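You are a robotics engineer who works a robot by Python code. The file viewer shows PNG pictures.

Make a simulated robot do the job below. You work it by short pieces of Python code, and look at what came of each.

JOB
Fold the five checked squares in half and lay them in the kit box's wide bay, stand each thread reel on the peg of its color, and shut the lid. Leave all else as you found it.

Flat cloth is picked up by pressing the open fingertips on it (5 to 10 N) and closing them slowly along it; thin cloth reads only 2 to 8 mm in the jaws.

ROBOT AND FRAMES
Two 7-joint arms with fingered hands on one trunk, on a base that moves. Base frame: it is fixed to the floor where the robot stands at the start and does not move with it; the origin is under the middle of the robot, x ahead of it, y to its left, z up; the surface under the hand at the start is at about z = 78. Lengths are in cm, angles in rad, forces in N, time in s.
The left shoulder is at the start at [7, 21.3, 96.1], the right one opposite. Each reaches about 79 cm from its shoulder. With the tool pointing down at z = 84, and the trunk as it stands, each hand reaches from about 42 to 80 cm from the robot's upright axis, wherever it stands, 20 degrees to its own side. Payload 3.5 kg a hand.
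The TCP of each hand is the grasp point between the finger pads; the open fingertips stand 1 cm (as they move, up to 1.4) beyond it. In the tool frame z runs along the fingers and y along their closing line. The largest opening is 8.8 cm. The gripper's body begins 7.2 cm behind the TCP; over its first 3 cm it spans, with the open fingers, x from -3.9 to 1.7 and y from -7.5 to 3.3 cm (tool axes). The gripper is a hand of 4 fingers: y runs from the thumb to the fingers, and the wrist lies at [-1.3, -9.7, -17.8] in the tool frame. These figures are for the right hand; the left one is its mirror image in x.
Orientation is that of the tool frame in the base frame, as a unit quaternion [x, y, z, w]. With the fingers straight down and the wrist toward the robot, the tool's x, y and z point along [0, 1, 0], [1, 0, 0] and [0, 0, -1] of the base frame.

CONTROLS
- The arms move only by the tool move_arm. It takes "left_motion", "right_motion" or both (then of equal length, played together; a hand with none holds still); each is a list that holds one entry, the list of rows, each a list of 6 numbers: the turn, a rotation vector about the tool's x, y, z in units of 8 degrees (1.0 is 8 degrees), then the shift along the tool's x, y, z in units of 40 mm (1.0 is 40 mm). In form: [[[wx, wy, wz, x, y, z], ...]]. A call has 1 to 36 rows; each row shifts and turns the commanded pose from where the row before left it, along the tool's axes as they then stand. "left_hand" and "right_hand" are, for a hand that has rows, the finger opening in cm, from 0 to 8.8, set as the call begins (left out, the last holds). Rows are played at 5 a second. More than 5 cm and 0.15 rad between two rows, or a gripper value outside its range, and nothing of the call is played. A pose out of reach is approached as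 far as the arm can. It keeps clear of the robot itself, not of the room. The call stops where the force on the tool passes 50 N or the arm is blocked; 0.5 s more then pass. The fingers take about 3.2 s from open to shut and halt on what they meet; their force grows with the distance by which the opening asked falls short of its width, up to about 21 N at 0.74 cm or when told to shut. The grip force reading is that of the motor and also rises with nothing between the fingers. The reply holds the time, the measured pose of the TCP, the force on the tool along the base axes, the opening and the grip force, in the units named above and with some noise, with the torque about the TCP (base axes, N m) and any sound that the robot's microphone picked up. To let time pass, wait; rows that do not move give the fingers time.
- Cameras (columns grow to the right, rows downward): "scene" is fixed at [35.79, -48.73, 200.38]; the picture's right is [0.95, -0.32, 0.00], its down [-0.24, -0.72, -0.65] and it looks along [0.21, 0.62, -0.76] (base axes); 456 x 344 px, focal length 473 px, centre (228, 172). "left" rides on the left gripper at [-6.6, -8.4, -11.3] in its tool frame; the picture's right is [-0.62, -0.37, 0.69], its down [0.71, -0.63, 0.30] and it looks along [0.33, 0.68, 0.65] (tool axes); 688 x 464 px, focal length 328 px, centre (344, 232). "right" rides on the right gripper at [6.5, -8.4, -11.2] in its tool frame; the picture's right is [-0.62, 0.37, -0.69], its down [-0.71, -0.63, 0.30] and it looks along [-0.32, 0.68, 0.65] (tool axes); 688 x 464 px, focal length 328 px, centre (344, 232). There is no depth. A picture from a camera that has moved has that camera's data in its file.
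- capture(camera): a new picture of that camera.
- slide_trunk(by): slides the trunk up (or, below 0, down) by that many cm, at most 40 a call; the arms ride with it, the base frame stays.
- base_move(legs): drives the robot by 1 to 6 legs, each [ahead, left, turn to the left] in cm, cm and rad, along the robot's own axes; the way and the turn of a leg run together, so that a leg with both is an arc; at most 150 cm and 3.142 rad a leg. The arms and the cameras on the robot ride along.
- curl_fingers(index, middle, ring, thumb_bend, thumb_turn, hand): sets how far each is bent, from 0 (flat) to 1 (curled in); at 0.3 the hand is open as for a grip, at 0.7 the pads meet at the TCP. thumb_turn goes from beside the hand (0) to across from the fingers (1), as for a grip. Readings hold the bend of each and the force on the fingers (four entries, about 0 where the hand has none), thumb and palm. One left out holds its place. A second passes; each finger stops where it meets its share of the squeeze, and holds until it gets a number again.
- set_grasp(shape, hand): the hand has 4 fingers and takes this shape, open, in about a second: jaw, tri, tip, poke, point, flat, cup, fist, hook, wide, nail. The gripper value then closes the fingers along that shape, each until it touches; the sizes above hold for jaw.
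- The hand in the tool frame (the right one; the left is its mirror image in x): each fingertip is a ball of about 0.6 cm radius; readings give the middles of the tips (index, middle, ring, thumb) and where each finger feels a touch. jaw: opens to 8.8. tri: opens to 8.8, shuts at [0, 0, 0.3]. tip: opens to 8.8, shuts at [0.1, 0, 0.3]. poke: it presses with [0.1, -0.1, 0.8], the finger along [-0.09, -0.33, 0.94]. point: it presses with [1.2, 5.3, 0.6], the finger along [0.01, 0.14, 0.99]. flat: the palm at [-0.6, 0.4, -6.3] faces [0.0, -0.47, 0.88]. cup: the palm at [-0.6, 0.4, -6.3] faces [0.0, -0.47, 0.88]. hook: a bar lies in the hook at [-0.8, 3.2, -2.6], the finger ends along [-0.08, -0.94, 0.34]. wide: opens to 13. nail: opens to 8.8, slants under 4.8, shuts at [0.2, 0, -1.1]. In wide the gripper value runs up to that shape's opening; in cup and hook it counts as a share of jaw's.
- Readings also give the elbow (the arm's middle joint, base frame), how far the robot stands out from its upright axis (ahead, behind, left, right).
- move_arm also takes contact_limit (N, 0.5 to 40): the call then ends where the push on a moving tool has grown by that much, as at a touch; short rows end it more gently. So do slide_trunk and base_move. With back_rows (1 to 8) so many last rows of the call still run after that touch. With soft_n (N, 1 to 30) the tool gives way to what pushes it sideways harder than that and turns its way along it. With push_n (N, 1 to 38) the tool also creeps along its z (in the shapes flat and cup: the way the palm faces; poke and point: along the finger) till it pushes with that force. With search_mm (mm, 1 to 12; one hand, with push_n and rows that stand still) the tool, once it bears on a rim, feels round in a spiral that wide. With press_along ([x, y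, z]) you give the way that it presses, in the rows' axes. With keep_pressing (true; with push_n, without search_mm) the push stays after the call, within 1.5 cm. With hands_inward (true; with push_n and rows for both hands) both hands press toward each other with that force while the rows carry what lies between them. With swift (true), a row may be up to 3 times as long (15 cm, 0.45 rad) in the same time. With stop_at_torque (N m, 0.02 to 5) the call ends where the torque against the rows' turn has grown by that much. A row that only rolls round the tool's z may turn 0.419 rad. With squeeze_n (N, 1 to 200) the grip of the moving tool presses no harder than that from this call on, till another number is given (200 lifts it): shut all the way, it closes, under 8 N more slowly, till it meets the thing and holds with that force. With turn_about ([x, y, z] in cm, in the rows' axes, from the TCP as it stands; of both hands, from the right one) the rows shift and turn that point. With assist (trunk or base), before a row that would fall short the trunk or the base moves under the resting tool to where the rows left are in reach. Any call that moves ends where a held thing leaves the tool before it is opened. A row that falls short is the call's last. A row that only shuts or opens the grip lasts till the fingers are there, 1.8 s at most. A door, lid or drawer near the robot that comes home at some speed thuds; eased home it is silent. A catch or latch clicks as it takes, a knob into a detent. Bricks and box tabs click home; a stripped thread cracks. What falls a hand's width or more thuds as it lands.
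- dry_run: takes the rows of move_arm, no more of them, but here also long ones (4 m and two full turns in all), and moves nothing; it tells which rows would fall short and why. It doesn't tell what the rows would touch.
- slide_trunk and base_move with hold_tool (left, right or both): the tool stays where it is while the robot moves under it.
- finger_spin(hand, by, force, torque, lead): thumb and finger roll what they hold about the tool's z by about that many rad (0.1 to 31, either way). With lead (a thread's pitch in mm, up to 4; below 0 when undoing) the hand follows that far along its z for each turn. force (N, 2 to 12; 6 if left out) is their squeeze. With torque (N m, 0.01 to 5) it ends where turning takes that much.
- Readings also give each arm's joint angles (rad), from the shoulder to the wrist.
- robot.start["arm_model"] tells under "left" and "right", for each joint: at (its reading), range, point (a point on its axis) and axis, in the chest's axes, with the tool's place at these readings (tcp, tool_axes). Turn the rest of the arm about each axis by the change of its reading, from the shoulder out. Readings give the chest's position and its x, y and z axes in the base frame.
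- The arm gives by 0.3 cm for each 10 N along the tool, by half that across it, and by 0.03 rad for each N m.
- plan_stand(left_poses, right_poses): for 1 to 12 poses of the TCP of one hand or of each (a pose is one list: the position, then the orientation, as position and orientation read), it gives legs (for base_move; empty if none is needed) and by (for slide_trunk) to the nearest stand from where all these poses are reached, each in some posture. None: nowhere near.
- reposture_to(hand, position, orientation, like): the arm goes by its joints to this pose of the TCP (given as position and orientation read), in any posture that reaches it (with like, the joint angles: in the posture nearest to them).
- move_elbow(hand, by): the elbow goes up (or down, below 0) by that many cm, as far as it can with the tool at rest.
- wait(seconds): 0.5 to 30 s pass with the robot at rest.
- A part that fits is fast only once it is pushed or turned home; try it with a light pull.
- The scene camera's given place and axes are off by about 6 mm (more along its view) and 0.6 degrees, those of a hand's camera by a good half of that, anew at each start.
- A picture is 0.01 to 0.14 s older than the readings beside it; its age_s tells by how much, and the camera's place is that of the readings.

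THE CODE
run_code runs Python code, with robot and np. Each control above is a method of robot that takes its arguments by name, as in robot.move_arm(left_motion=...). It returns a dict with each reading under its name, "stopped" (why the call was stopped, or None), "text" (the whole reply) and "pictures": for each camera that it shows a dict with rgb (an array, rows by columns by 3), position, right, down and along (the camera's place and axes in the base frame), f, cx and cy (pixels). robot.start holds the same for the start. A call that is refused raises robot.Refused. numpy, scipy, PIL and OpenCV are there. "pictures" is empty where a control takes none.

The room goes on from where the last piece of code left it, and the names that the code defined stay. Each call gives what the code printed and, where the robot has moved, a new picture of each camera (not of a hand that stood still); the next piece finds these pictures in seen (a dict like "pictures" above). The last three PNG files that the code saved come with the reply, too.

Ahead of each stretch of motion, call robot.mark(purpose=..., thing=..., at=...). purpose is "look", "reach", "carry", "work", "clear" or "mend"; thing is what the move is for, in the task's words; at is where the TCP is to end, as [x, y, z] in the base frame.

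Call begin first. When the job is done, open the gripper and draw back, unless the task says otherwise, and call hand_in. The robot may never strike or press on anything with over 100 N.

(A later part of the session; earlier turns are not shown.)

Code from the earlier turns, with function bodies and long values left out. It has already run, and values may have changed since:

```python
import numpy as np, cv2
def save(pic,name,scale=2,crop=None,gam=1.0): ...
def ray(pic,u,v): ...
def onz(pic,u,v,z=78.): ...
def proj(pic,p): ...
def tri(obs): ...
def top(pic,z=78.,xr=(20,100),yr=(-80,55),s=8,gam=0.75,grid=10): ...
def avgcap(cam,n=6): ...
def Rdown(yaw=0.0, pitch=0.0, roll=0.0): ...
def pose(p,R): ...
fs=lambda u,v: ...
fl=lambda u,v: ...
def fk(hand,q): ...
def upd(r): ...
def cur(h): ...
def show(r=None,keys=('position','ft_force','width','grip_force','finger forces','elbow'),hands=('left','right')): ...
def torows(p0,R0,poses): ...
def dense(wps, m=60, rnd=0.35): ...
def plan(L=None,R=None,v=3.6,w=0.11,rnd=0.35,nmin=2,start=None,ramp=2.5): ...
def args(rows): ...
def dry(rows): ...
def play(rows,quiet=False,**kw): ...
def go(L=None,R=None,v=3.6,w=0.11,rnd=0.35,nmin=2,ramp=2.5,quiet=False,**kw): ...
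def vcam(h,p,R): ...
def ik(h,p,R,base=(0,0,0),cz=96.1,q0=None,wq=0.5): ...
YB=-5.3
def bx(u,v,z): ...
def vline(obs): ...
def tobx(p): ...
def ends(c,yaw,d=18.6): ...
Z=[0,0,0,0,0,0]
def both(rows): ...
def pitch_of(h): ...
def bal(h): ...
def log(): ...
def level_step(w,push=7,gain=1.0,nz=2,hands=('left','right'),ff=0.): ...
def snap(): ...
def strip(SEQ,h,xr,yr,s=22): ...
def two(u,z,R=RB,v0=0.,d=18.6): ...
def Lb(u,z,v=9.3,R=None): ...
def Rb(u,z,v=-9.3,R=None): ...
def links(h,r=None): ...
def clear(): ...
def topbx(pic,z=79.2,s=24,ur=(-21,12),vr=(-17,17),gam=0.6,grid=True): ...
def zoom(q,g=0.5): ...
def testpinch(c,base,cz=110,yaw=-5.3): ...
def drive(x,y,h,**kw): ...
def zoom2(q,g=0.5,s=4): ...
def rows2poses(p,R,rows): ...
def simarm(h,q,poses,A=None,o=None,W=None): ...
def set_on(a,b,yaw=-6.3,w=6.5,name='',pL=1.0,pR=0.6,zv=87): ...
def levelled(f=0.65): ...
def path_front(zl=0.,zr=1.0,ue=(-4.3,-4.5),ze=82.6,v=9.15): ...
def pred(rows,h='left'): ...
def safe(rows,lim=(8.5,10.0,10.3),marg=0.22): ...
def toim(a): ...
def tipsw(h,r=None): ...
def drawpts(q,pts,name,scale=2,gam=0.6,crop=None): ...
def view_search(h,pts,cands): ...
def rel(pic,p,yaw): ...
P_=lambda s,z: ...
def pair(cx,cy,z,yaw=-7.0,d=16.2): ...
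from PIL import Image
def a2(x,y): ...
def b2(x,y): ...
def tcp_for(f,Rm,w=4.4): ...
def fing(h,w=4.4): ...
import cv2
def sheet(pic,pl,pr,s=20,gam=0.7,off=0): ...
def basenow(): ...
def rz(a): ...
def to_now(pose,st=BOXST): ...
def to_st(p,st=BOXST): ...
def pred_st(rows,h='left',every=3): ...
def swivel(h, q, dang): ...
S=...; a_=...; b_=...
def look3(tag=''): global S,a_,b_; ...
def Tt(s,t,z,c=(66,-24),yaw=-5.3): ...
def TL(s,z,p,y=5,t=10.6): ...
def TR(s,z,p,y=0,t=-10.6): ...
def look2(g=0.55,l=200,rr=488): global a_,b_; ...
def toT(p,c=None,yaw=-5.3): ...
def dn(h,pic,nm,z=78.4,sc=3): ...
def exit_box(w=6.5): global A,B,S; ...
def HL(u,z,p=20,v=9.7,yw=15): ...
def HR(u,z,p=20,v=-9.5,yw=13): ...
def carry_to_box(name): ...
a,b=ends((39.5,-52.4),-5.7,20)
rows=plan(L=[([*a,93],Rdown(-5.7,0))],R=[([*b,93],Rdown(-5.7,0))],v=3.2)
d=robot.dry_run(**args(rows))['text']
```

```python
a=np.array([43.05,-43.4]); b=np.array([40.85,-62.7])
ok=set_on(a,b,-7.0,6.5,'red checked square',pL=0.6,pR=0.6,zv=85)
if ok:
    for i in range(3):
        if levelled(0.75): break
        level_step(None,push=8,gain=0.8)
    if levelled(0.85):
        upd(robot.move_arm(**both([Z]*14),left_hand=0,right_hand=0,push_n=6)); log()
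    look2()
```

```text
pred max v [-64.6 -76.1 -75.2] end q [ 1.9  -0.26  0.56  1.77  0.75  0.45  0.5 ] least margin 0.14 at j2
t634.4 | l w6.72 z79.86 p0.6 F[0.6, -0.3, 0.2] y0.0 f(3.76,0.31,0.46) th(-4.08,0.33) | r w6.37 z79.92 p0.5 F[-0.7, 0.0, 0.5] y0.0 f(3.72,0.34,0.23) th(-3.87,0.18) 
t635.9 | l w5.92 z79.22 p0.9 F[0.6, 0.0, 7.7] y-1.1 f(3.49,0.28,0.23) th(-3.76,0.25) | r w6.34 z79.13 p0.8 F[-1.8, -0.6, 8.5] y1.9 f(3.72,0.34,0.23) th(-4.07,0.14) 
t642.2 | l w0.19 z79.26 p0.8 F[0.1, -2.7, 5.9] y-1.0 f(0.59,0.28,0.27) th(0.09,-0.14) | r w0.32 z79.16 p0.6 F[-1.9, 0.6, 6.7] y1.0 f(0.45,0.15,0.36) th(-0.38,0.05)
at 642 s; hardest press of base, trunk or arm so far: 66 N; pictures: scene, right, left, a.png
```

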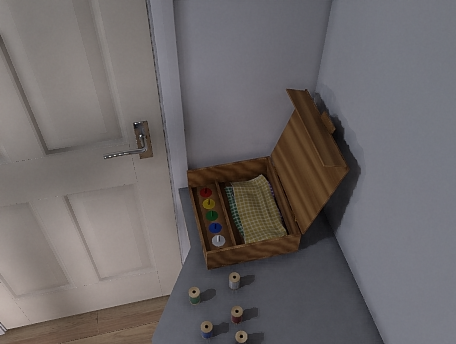

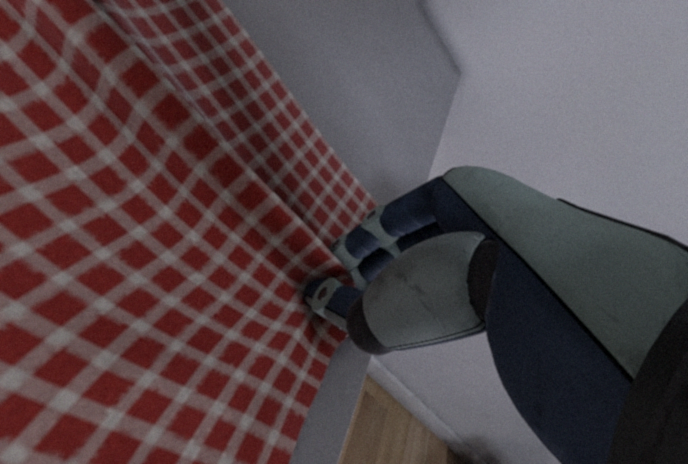

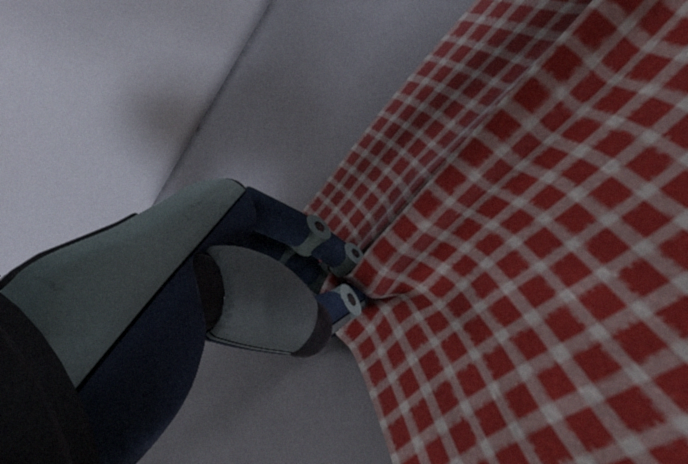

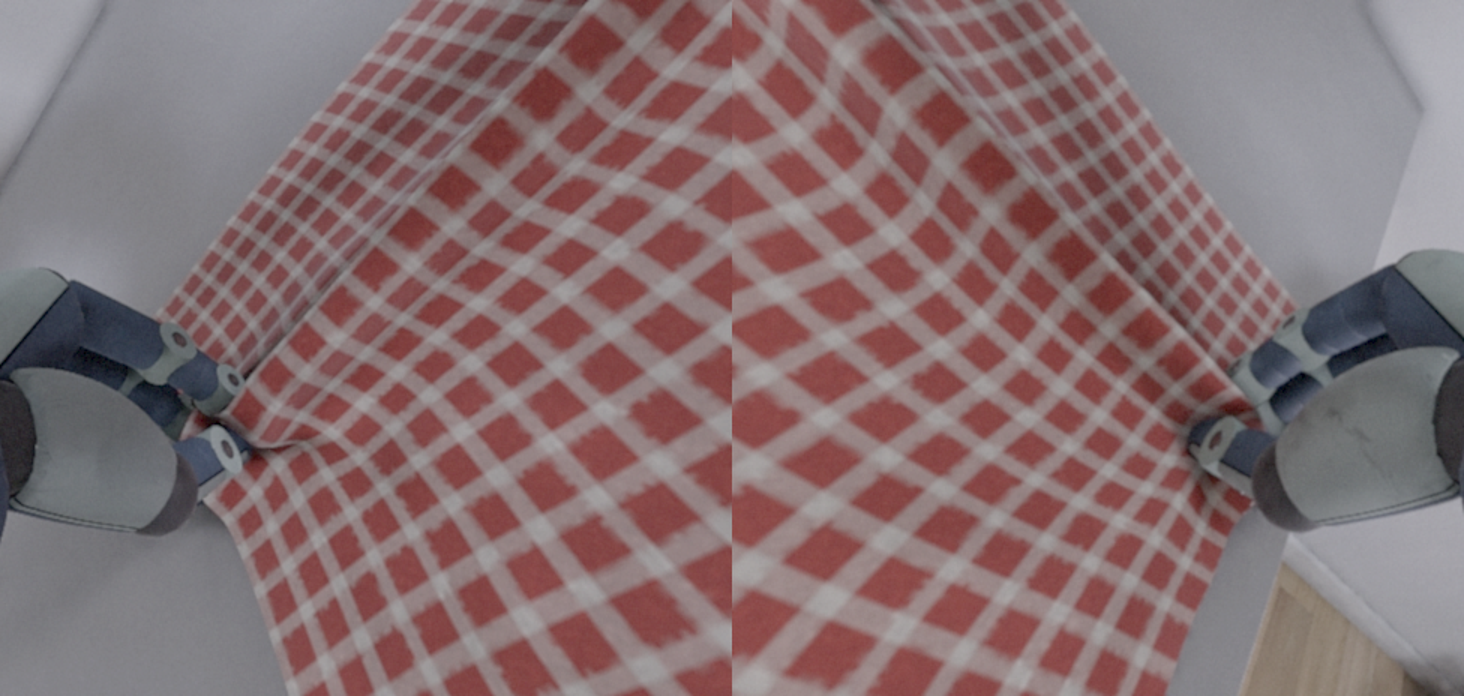

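```python
pl,Rl=cur('left'); pr,Rr=cur('right'); print(np.linalg.norm(pl-pr))
robot.mark(purpose='carry',thing='red checked square',at=[float(pl[0])+3,float(pl[1])+2,96.])
r=go(L=[(pl+[0,0,6],Rl),(pl+[3,2,17],Rdown(-7,6))],R=[(pr+[0,0,6],Rr),(pr+[3,2,17],Rdown(-7,6))],v=1.7,quiet=True); log(); look2()
pl,_=cur('left');pr,_=cur('right')
Image.fromarray(np.hstack([sheet(a_,pl,pr)[:400],sheet(b_,pl,pr)[:400]])).save('t.png')
path=[(-5,102,8),(-7.2,96.5,8),(-8,93.5,8),(-6.5,91.3,8),(-1.5,88,12),(4.2,84,20)]
rows=plan(L=[to_now(HL(*a)) for a in path],R=[to_now(HR(*a)) for a in path],v=3.0)
print(len(rows['left']),robot.dry_run(**args(rows))['text'][:100])
pred_st(rows,every=3)
```

```text
19.10052355303383
t645.4 | l w0.16 z96.04 p5.7 F[0.5, -1.0, 0.0] y0.0 f(0.59,0.28,0.27) th(0.09,-0.14) | r w0.32 z95.90 p5.7 F[-0.8, 0.5, 0.7] y0.0 f(0.45,0.15,0.36) th(-0.38,0.05) 
20 every row is in reach
left fingertips at the last pose, as now bent (base frame): [[66.2, -18.7, 83.
0 [-6.3, -20.2, -18.8] elbow [ 43.  28. 135.] marg 0.40 j2
3 [0.1, -12.7, -11.6] elbow [ 41.  34. 137.] marg 0.44 j4
6 [7.1, -3.9, -3.4] elbow [ 39.  42. 137.] marg 0.44 j4
9 [12.4, 4.7, 4.9] elbow [ 35.  47. 136.] marg 0.42 j1
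12 [15.3, 8.4, 7.8] elbow [ 35.  50. 132.] marg 0.50 j4
15 [13.7, 8.5, 7.6] elbow [ 41.  48. 127.] marg 0.74 j4
18 [11.0, 8.1, 7.0] elbow [ 45.  45. 121.] marg 0.97 j2
19 [10.7, 8.1, 7.0] elbow [ 45.  45. 121.] marg 0.96 j2
at 646 s; hardest press of base, trunk or arm so far: 66 N; pictures: scene, right, left, a.png, t.png
```

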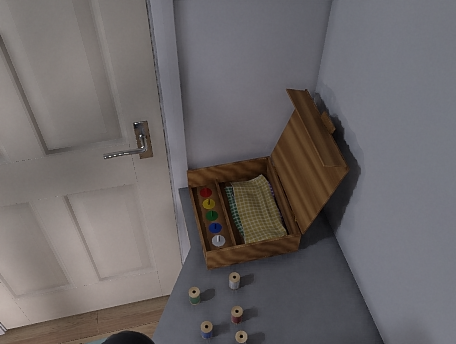

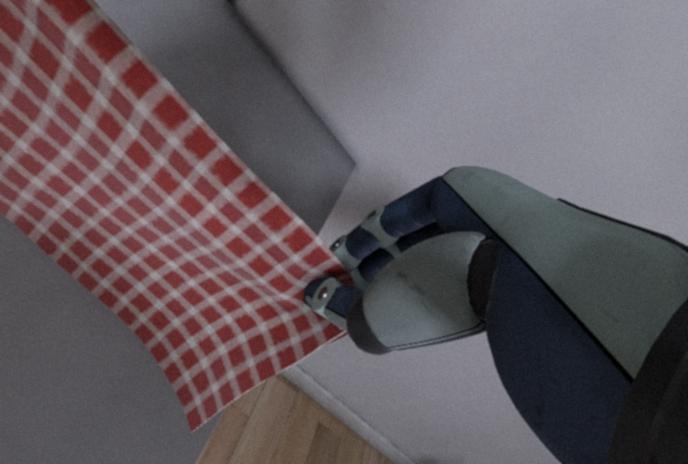

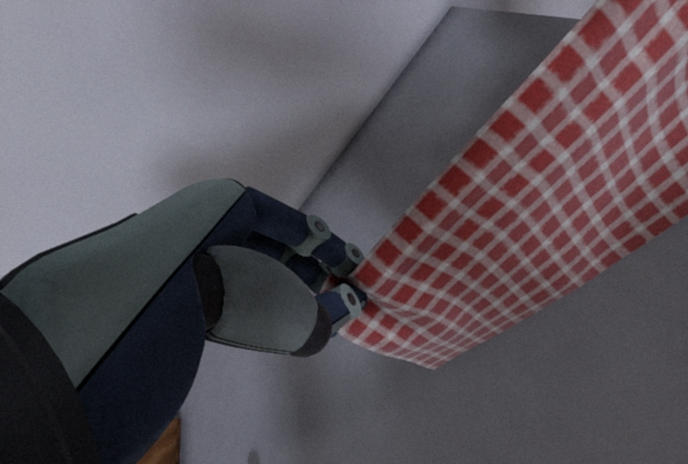

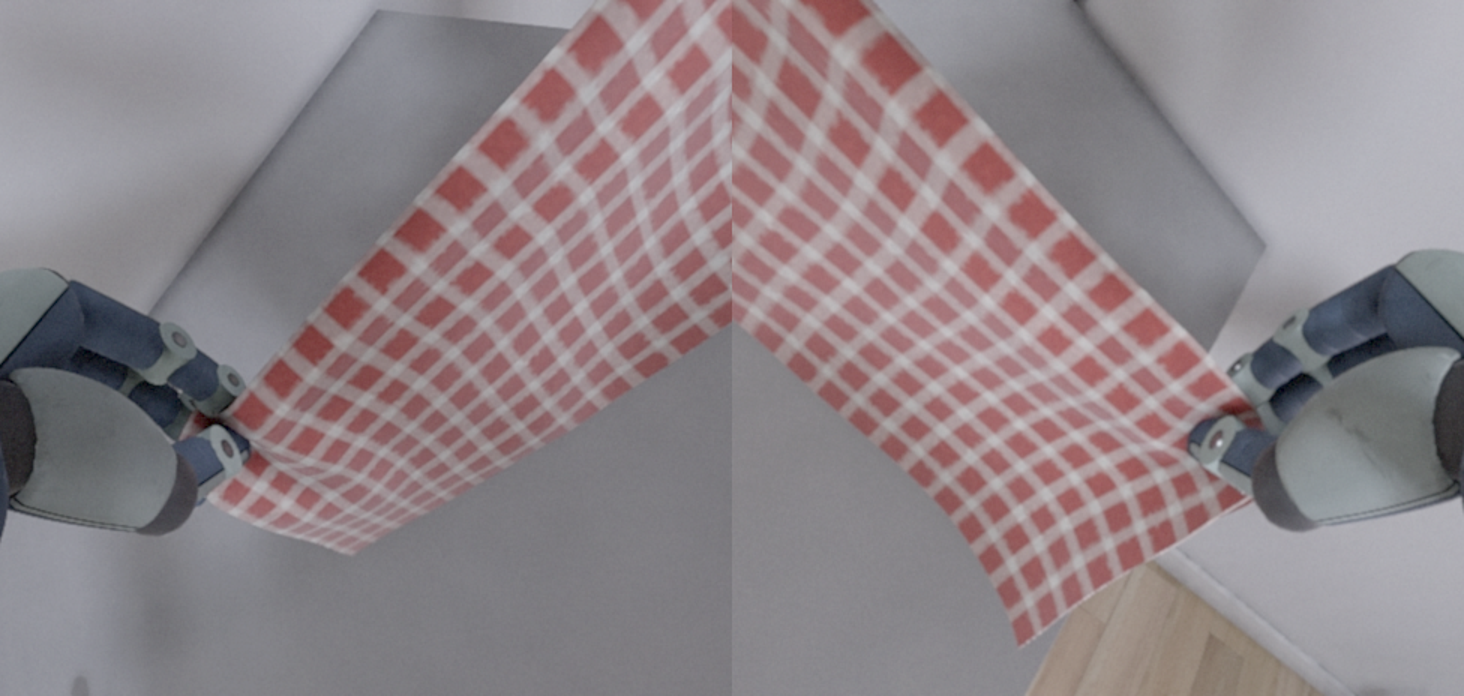

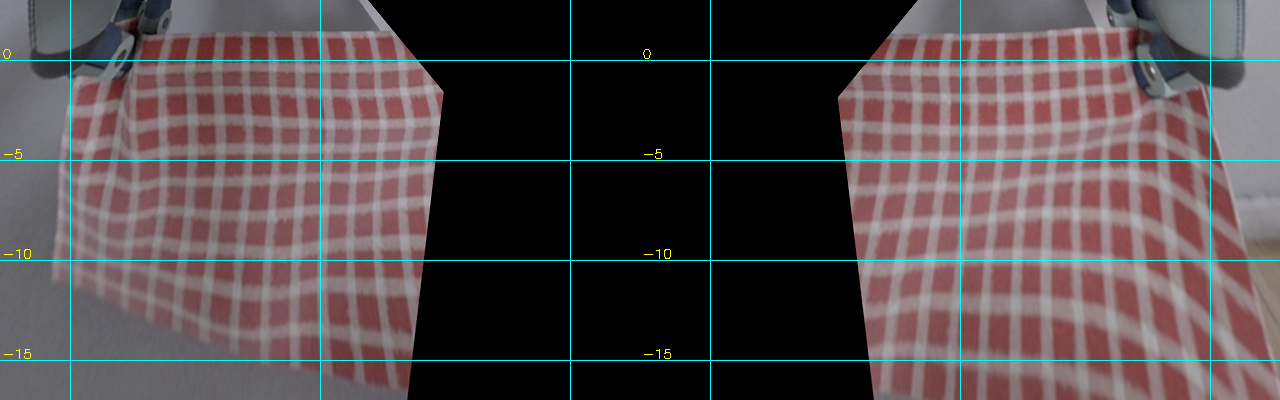

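```python
def HL(u,z,p=20,v=9.6,yw=15): return (bx(u,v,z),Rdown(YB+yw,p))
def HR(u,z,p=20,v=-9.4,yw=13): return (bx(u,v,z),Rdown(YB+yw,p))
if carry_to_box('red checked square'):
    path=[(-7,97,8),(-7.8,95,8)]
    rows=plan(L=[HL(*a) for a in path],R=[HR(*a) for a in path],v=1.8)
    if safe(rows): play(rows,quiet=True); log(); look3()
```

```text
t649.3 | l w0.16 z102.02 p7.9 F[0.5, -0.4, 0.1] y0.0 f(0.59,0.28,0.27) th(0.09,-0.14) | r w0.32 z102.10 p8.3 F[-0.8, -0.1, 0.6] y0.0 f(0.45,0.15,0.36) th(-0.38,0.05) 
elbow v at stand 13.9
elbow up 5.382498936894706
elbow v at stand 3.3
t 654.4 stopped: None | base [12.01, 8.99, 0.002] chest z 117.14 out [59.0, 26.0, 37.0, 28.0]
  left {'position': [67.59, 41.75, 101.95], 'ft_force': [0.7, -0.2, 0.0], 'width': 0.16, 'elbow': [35.51, 38.29, 140.41]}
  right {'position': [66.08, 22.75, 102.0], 'ft_force': [-0.7, -0.1, 0.9], 'width': 0.32, 'elbow': [44.2, -2.21, 129.11]}
  >> ['hardest press of base, trunk or arm so far: 66 N', 'stops so far: 2']
pred max v [5.6 7.5 8. ] end q [ 2.47  0.32 -0.16  2.03 -0.01  0.39 -0.21] least margin 0.36 at j1
t656.1 | l w0.16 z95.07 p8.0 F[0.7, 0.0, 0.2] y0.0 f(0.59,0.28,0.27) th(0.09,-0.14) | r w0.32 z95.01 p8.3 F[-0.7, -0.2, 0.9] y0.0 f(0.45,0.15,0.36) th(-0.38,0.05)
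at 656 s; hardest press of base, trunk or arm so far: 66 N; pictures: scene, right, left, s.png, a.png
```

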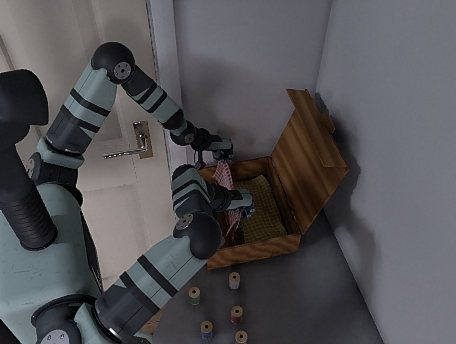

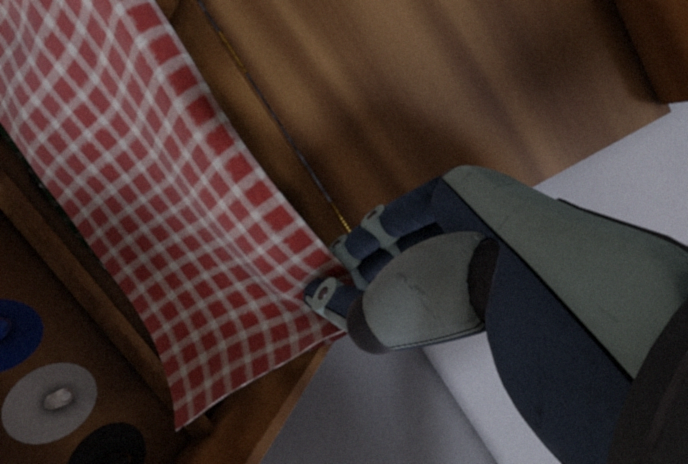

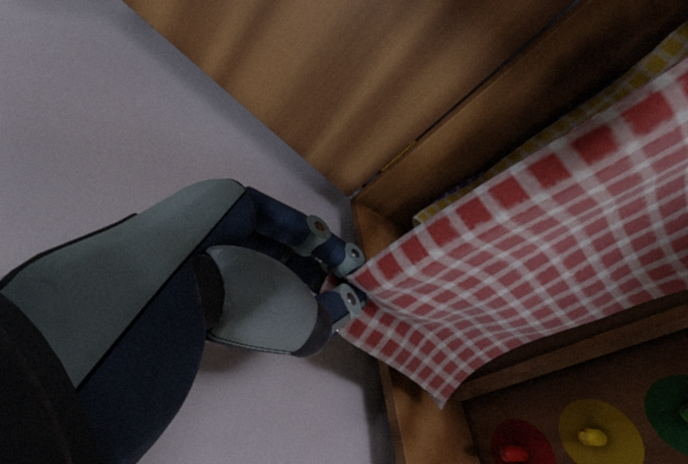

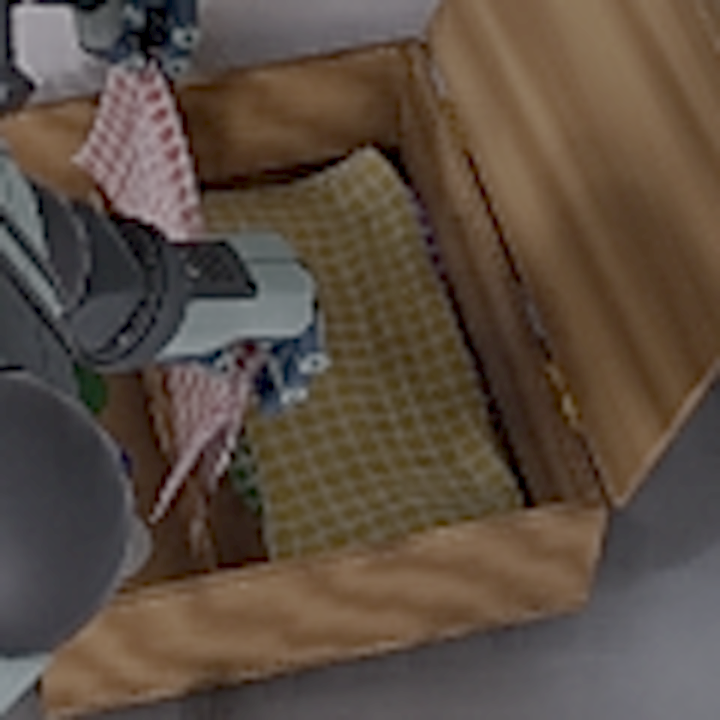

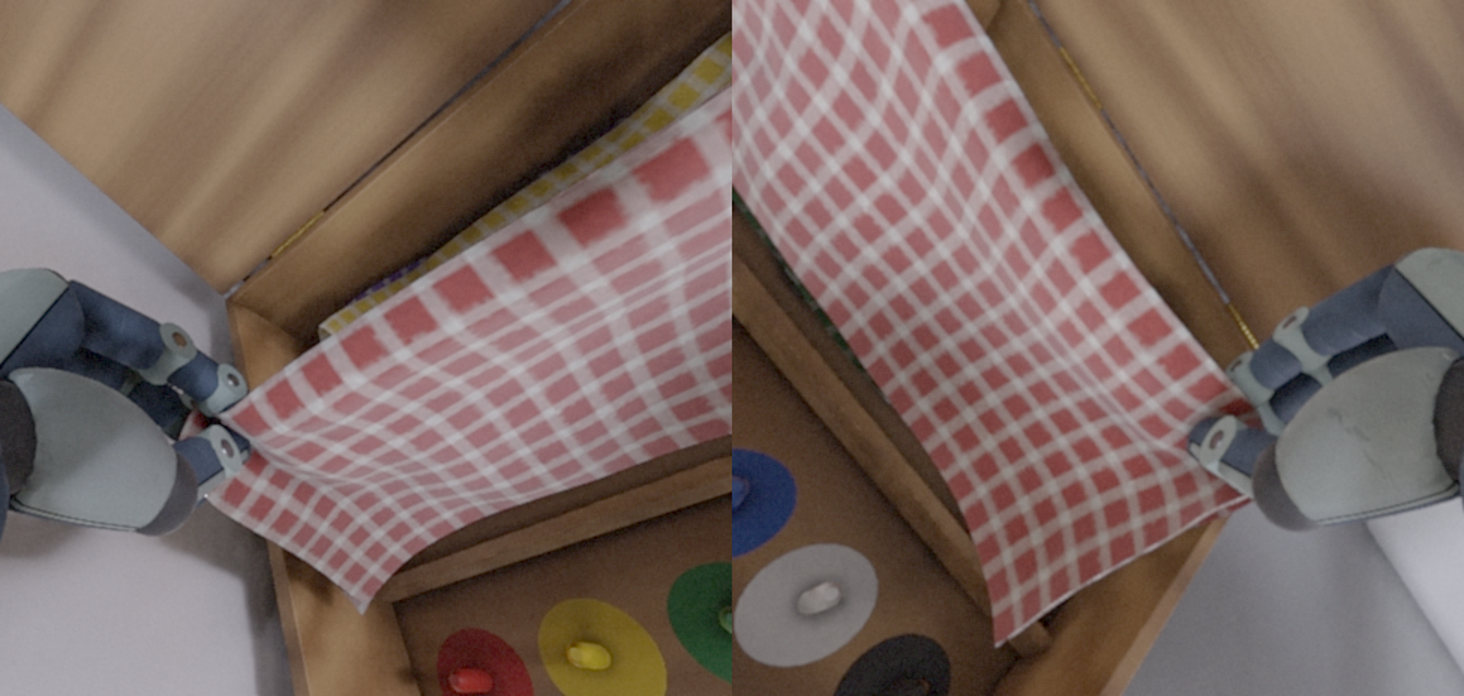

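```python
p,e=tri([(a_,200+362/1.5,610/1.5),(S,200+78/6,150+160/6)]); print(tobx(p),p[2],e)
p,e=tri([(b_,(998-732)/1.5,645/1.5),(S,200+152/6,150+521/6)]); print(tobx(p),p[2],e)
```

```text
[-10.6  14.2] 82.7 [0.18 0.18]
[-12.6 -11.3] 85.87 [0.12 0.12]
at 656 s; hardest press of base, trunk or arm so far: 66 N; pictures: none, as the robot has not moved
```

```python
def HL(u,z,p=20,v=8.7,yw=15): return (bx(u,v,z),Rdown(YB+yw,p))
def HR(u,z,p=20,v=-10.3,yw=13): return (bx(u,v,z),Rdown(YB+yw,p))
path=[(-7.8,93.2,8),(-6.6,91.3,8),(-2.2,88.4,12),(1,86.6,16),(3.0,85.0,20)]
rows=plan(L=[HL(*a) for a in path],R=[HR(*a) for a in path],v=1.2)
if safe(rows):
    robot.mark(purpose='carry',thing='red checked square',at=[float(x) for x in bx(3,8.7,85)])
    play(rows,quiet=True); log(); look3()
```

```text
pred max v [5.3 7.2 7.4] end q [ 1.93  0.26  0.01  1.54 -0.    0.61 -0.12] least margin 0.48 at j4
t660.0 | l w0.16 z85.02 p19.9 F[0.7, -0.3, 0.4] y0.0 f(0.59,0.28,0.27) th(0.09,-0.14) | r w0.32 z85.01 p19.6 F[-0.9, 0.1, 1.8] y-5.7 f(0.45,0.15,0.36) th(-0.38,0.05)
at 660 s; hardest press of base, trunk or arm so far: 66 N; pictures: scene, right, left, s.png, a.png
```

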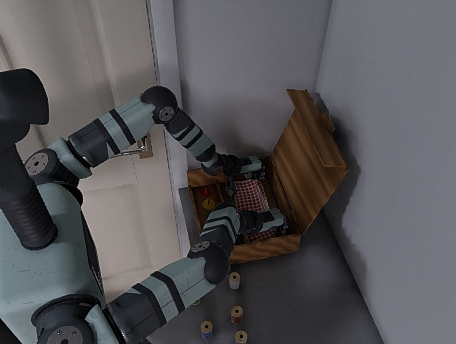

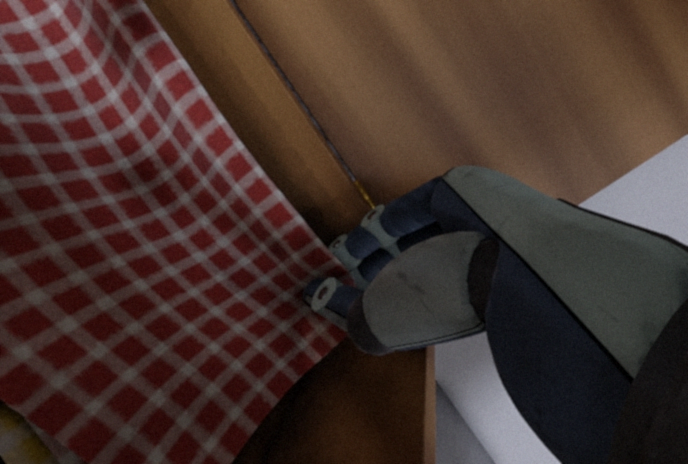

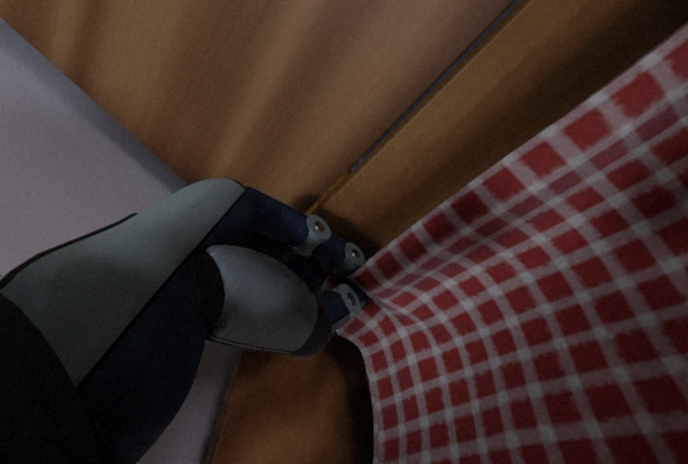

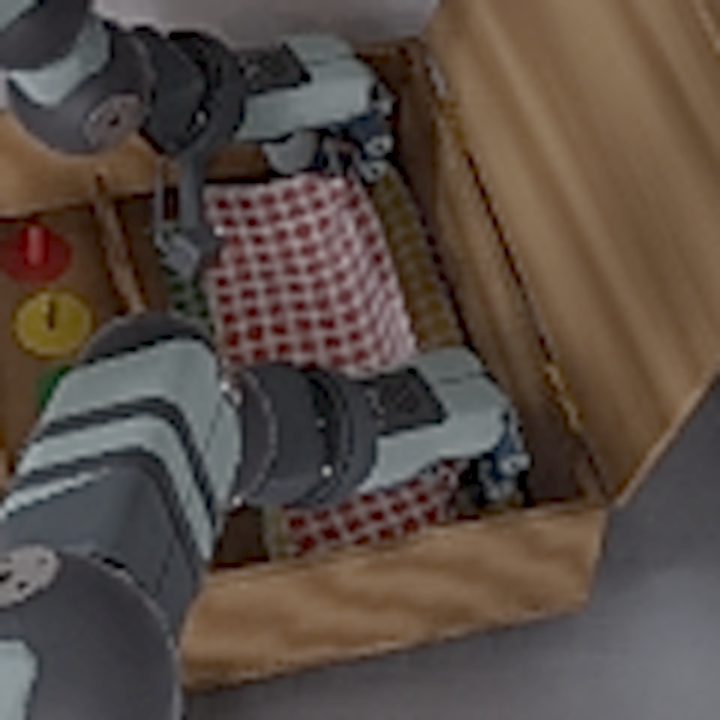

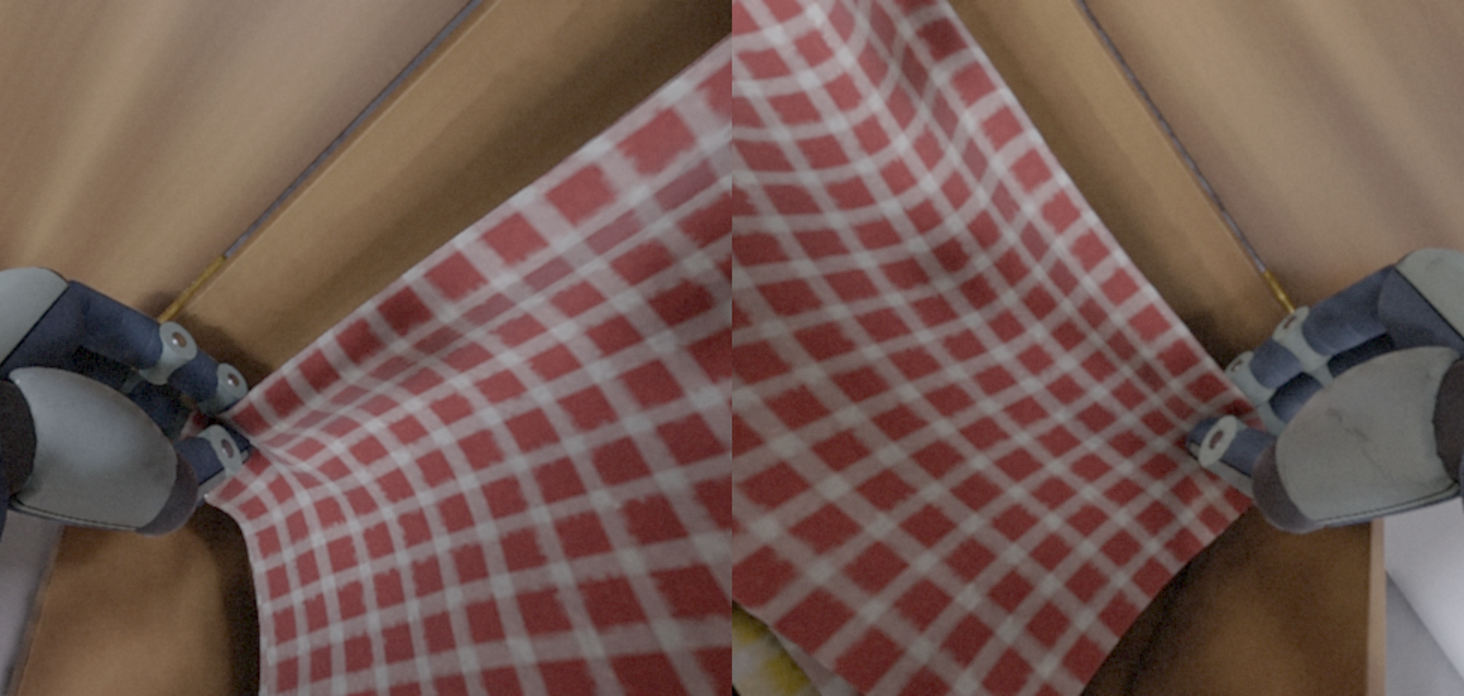

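```python
robot.mark(purpose='clear',thing='red checked square',at=[float(x) for x in bx(4,8.7,89.5)])
rows=plan(L=[HL(4.0,84.8)],R=[HR(4.0,84.8)],v=0.2,nmin=7)
if safe(rows):
    play(rows,left_hand=2.6,right_hand=2.6,quiet=True); log()
    rows=plan(L=[HL(4.5,86.4),HL(4.3,89.5)],R=[HR(4.5,86.4),HR(4.3,89.5)],v=1.1)
    if safe(rows): play(rows,quiet=True); log(); look3()
```

```text
pred max v [4.2 6.  6.1] end q [ 1.91  0.25  0.02  1.49  0.    0.59 -0.12] least margin 0.65 at j2
t662.9 | l w2.78 z84.74 p20.0 F[0.7, -0.1, 0.4] y0.0 f(1.88,0.22,0.37) th(-2.07,0.19) | r w2.72 z84.76 p20.1 F[-0.6, -0.1, 1.7] y-6.8 f(1.90,0.26,0.31) th(-1.95,0.21) 
pred max v [3.8 5.6 6. ] end q [ 2.05  0.25  0.01  1.57  0.03  0.53 -0.12] least margin 0.65 at j2
t664.7 | l w2.78 z89.52 p20.0 F[0.6, -0.2, 0.1] y0.0 f(1.88,0.22,0.37) th(-2.07,0.19) | r w2.72 z89.49 p20.1 F[-0.3, 0.2, 1.7] y-8.9 f(1.90,0.26,0.31) th(-1.95,0.21)
at 665 s; hardest press of base, trunk or arm so far: 66 N; pictures: scene, right, left, s.png, a.png
```

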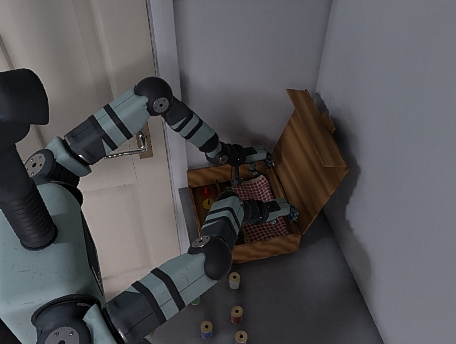

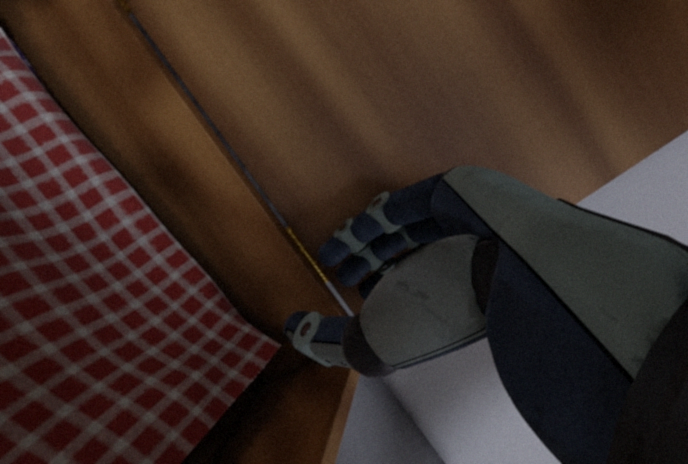

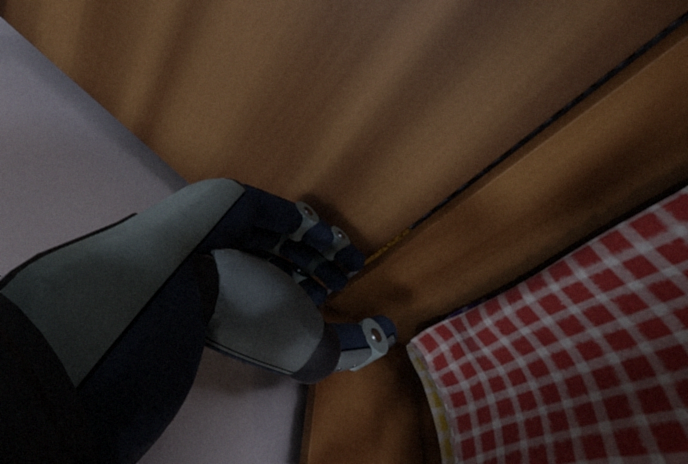

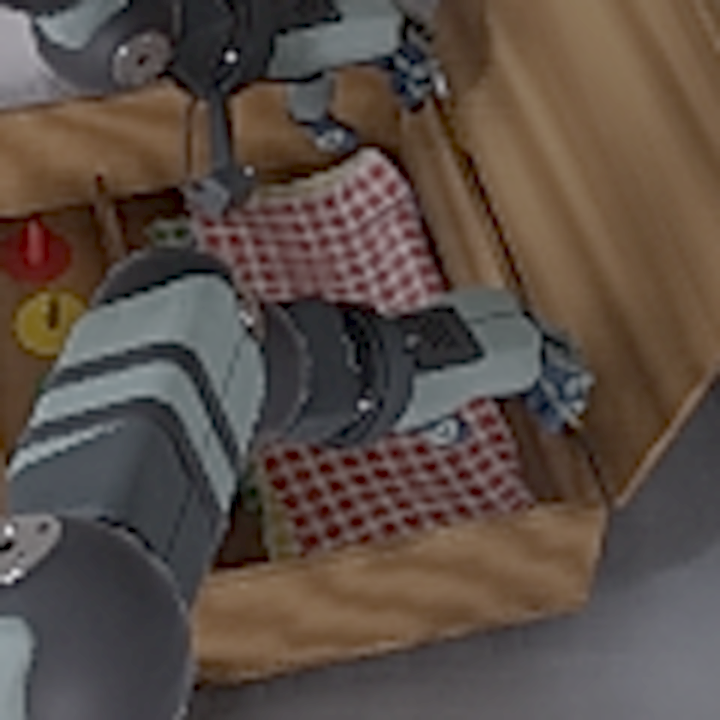

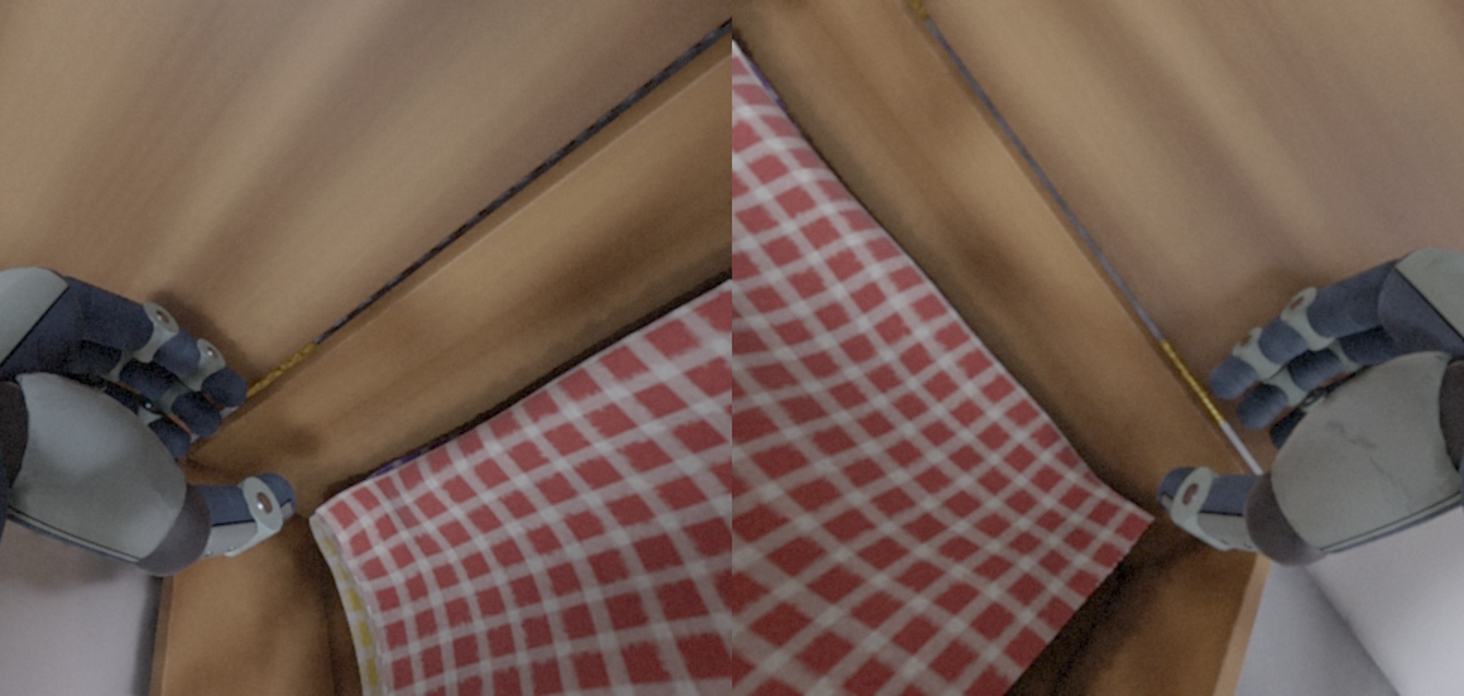

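```python
robot.mark(purpose='clear',thing='red checked square',at=[float(x) for x in bx(-8,-3,98)])
rows=plan(L=[Lb(1,94,6),Lb(-8,98,-3,Rdown(YB,0))],R=[Rb(1,94,-14),(np.array([60,-22,101.]),Rdown(0,10))],v=3.4)
if safe(rows):
    play(rows,quiet=True); log()
    A=avgcap('left',4);S=avgcap('scene',4); PEG1=A
    Image.fromarray(np.hstack([topbx(p,82,18,(-20,10),(-17,17)) for p in (A,S)])).save('t.png')
    save(A,'a.png',2,(300,100,688,464),0.55)
```

```text
pred max v [3.7 5.2 5.6] end q [ 2.56  0.16  0.08  2.07  0.07  0.15 -0.19] least margin 0.41 at j1
t669.1 | l w2.78 z98.06 p0.2 F[0.5, -0.1, 0.2] y0.0 f(1.88,0.22,0.37) th(-2.07,0.19) | r w2.72 z100.86 p9.9 F[-0.6, -0.2, 1.2] y0.0 f(1.90,0.26,0.31) th(-1.95,0.21) 
at 669 s; hardest press of base, trunk or arm so far: 66 N; pictures: scene, right, left, t.png, a.png
```

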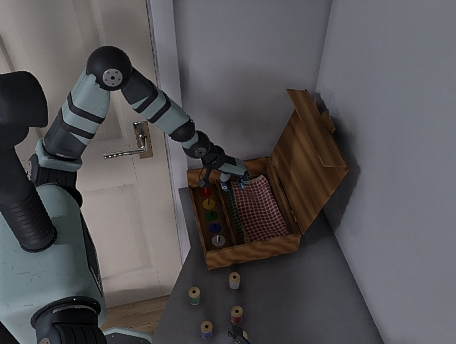

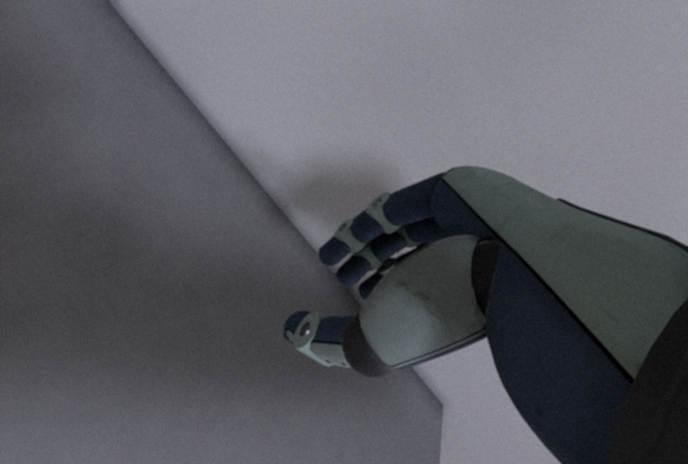

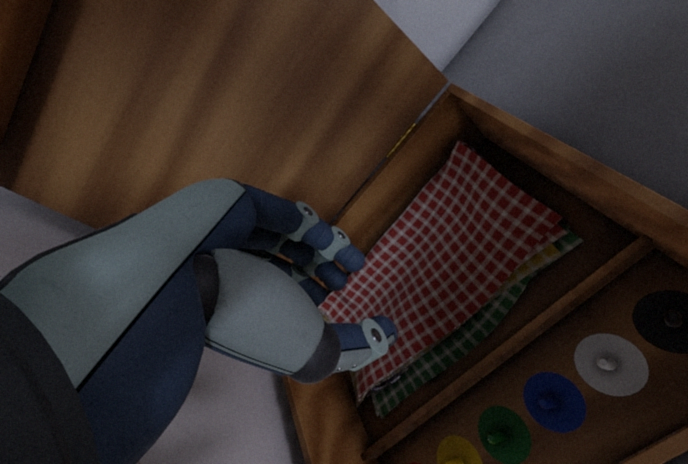

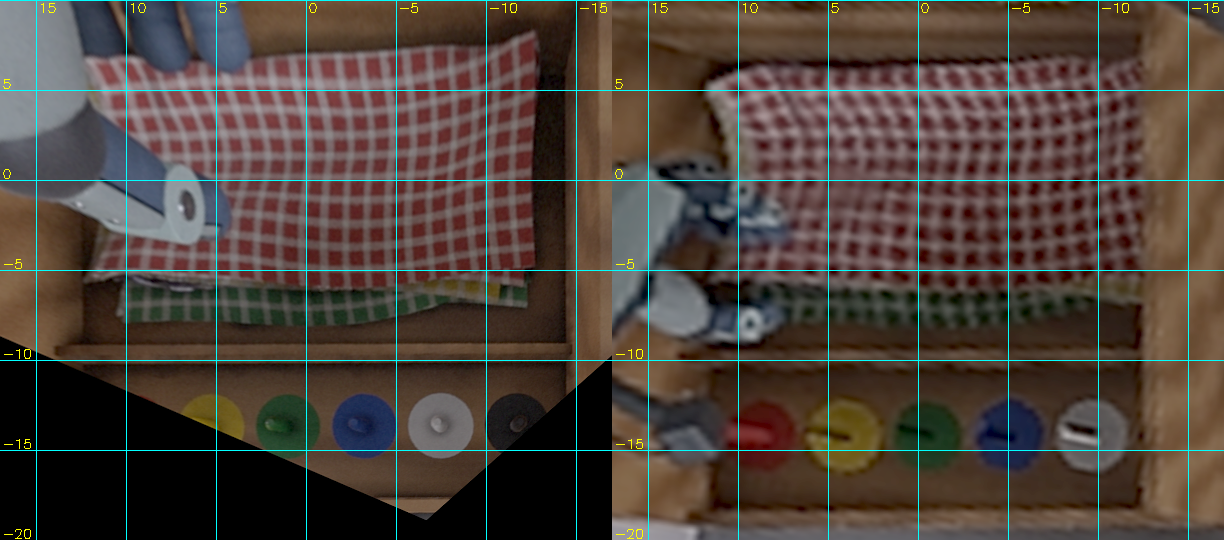

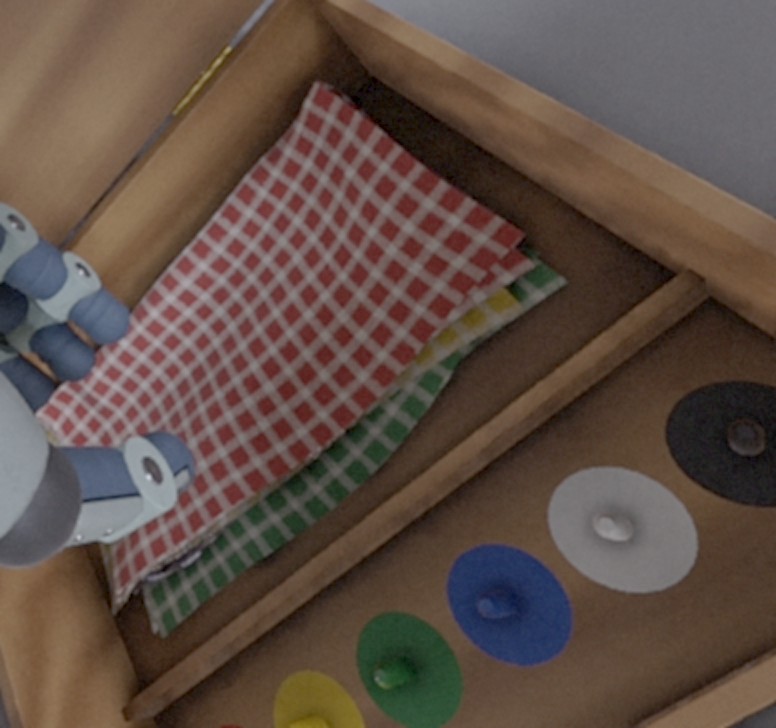

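```python
def rect(pic,z,cx,cy,h=3.0,s=40):
    xs=np.arange(cx+h,cx-h,-1/s); ys=np.arange(cy+h,cy-h,-1/s)
    P=np.stack(np.broadcast_arrays(xs[:,None],ys[None,:],z),-1).astype(float)
    d=P-np.array(pic['position']); w=d@np.array(pic['along'])
    u=(pic['cx']+pic['f']*(d@np.array(pic['right']))/w).astype('f4'); v=(pic['cy']+pic['f']*(d@np.array(pic['down']))/w).astype('f4')
    return cv2.remap(np.asarray(pic['rgb']).astype('f4'),u,v,cv2.INTER_CUBIC),xs,ys
def circfit(pic,z,c0,r0,rng=0.6,arc=None,s=40):
    # best circle by radial colour edge
    im,xs,ys=rect(pic,z,c0[0],c0[1],r0+1.4,s); im=cv2.GaussianBlur(im,(0,0),1.5)
    from scipy.ndimage import map_coordinates as mc
    th=np.radians(np.arange(0,360,4) if arc is None else np.arange(arc[0],arc[1],3))
    def sc(c,r):
        o=[]
        for rr in (r-0.09,r+0.09):
            i=(xs[0]-(c[0]+rr*np.cos(th)))*s; j=(ys[0]-(c[1]+rr*np.sin(th)))*s
            o.append(np.stack([mc(im[...,k],[i,j],order=1) for k in range(3)],1))
        return np.sqrt(np.minimum(np.linalg.norm(o[0]-o[1],axis=1),60)).mean()
    best=max(((sc((c0[0]+dx,c0[1]+dy),r),dx,dy,r) for dx in np.arange(-rng,rng+.01,0.12) for dy in np.arange(-rng,rng+.01,0.12) for r in (r0-0.12,r0,r0+0.12)))
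    from scipy.optimize import minimize
    x0=np.array(best[1:]); o=minimize(lambda x:-sc((c0[0]+x[0],c0[1]+x[1]),x[2]),x0,method='Nelder-Mead',options=dict(initial_simplex=np.vstack([x0,x0+0.06*np.eye(3)]),xatol=0.003,fatol=1e-3))
    return np.array([c0[0]+o.x[0],c0[1]+o.x[1],o.x[2]]),-o.fun
PEG={'red':(59.85,44.3),'yellow':(59.4,39.6),'green':(58.9,34.8),'blue':(58.5,30.1),'white':(58.07,25.36),'black':(57.65,20.65)}
for k in ('green','blue','white','black'):
    c,q=circfit(PEG1,78.85,PEG[k],2.0); print(k,c.round(2),tobx(c),round(q,2))
REEL={'white':(57.5,10.5),'red':(54.8,0.7),'black':(53.7,-5.5),'blue':(46,-0.3),'green':(46,9.5),'yellow':(44.4,-8.5)}
for st in [(2,2,0),(0,4,0)]:
    print(st)
    for k in ('black','white','blue','green','yellow','red'):
        ro=18 if k=='red' else (8 if k=='yellow' else 0)
        for nm,p,Rm in (('pick',[*REEL[k],81.9],Rdown(-25,0,ro)),('put',[*PEG[k],82.6],Rdown(YB-(8 if k=='red' else 0),0,ro))):
            q,e,pts=ik('left',p,Rm,st,117.1,q0=[2.1,0.1,0.05,1.6,0,0.3,0],wq=np.array([0.1,0.6,0.6,0.1,0.3,0.1,0.1]))
            print(' ',k,nm,q.round(2),'err %.2f'%e,'v',[float(tobx(pts[i])[1]) for i in (3,4,5)])
```

```text
green [58.95 34.89  1.99] [-13.3   2.3] 5.08
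blue [58.52 30.17  2.  ] [-13.3  -2.5] 5.57
white [58.12 25.45  2.02] [-13.3  -7.2] 7.72
black [57.72 20.76  1.98] [-13.2 -11.9] 3.41
(2, 2, 0)
  black pick [ 1.96 -0.4   0.41  1.52  0.24  0.24 -0.02] err 0.00 v [-24.1, -33.0, -34.0]
  black put [ 2.03  0.07  0.07  1.74  0.    0.35 -0.16] err 0.00 v [-9.6, -10.4, -10.8]
  white pick [ 1.97 -0.04  0.18  1.64 -0.08  0.27 -0.37] err 0.00 v [-13.0, -16.1, -17.7]
  white put [ 2.02  0.17 -0.    1.71 -0.1   0.31 -0.27] err 0.00 v [-6.4, -5.4, -6.0]
  blue pick [ 2.05 -0.31  0.46  1.93  0.29  0.53  0.02] err 0.00 v [-21.8, -29.3, -29.5]
  blue put [ 2.01  0.27 -0.07  1.65 -0.18  0.25 -0.38] err 0.00 v [-3.4, -0.6, -1.3]
  green pick [ 2.06 -0.06  0.25  2.09 -0.    0.64 -0.32] err 0.00 v [-14.0, -18.4, -19.8]
  green put [ 2.    0.37 -0.13  1.57 -0.26  0.17 -0.46] err 0.00 v [-0.7, 4.0, 3.4]
  yellow pick [ 1.85 -0.4   0.84  1.67  0.87  0.46  0.03] err 0.00 v [-25.1, -40.7, -40.2]
  yellow put [ 1.99  0.39 -0.15  1.52 -0.19  0.19 -0.53] err 0.00 v [-0.1, 5.6, 5.8]
  red pick [ 1.95 -0.4   0.46  1.56  0.56  0.31 -0.12] err 0.00 v [-24.3, -33.9, -32.9]
  red put [ 1.96  0.44 -0.19  1.45 -0.22  0.21 -0.78] err 0.00 v [1.3, 8.3, 8.8]
(0, 4, 0)
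  black pick [ 1.89 -0.4   0.45  1.36  0.29  0.15 -0.08] err 0.00 v [-22.4, -32.7, -34.0]
  black put [ 2.    0.02  0.11  1.64  0.04  0.29 -0.11] err 0.00 v [-9.2, -10.5, -10.8]
  white pick [ 1.94 -0.09  0.2   1.53 -0.05  0.2  -0.33] err 0.00 v [-12.6, -16.2, -17.7]
  white put [ 1.99  0.12  0.04  1.62 -0.05  0.26 -0.21] err 0.00 v [-6.1, -5.6, -6.0]
  blue pick [ 2.04 -0.35  0.47  1.82  0.29  0.45  0.02] err 0.00 v [-21.0, -29.1, -29.5]
  blue put [ 1.98  0.22 -0.03  1.58 -0.14  0.21 -0.31] err 0.00 v [-3.1, -0.8, -1.3]
  green pick [ 2.05 -0.11  0.28  2.    0.04  0.57 -0.26] err 0.00 v [-13.7, -18.6, -19.8]
  green put [ 1.97  0.32 -0.08  1.5  -0.21  0.15 -0.4 ] err 0.00 v [-0.3, 3.8, 3.4]
  yellow pick [ 1.79 -0.4   0.88  1.53  0.88  0.42 -0.1 ] err 0.00 v [-23.3, -40.3, -40.2]
  yellow put [ 1.96  0.34 -0.11  1.46 -0.14  0.16 -0.47] err 0.00 v [0.3, 5.4, 5.8]
  red pick [ 1.88 -0.4   0.49  1.41  0.59  0.24 -0.21] err 0.00 v [-22.5, -33.6, -32.9]
  red put [ 1.93  0.39 -0.14  1.4  -0.17  0.18 -0.72] err 0.00 v [1.7, 8.2, 8.8]
at 669 s; hardest press of base, trunk or arm so far: 66 N; pictures: none, as the robot has not moved
```

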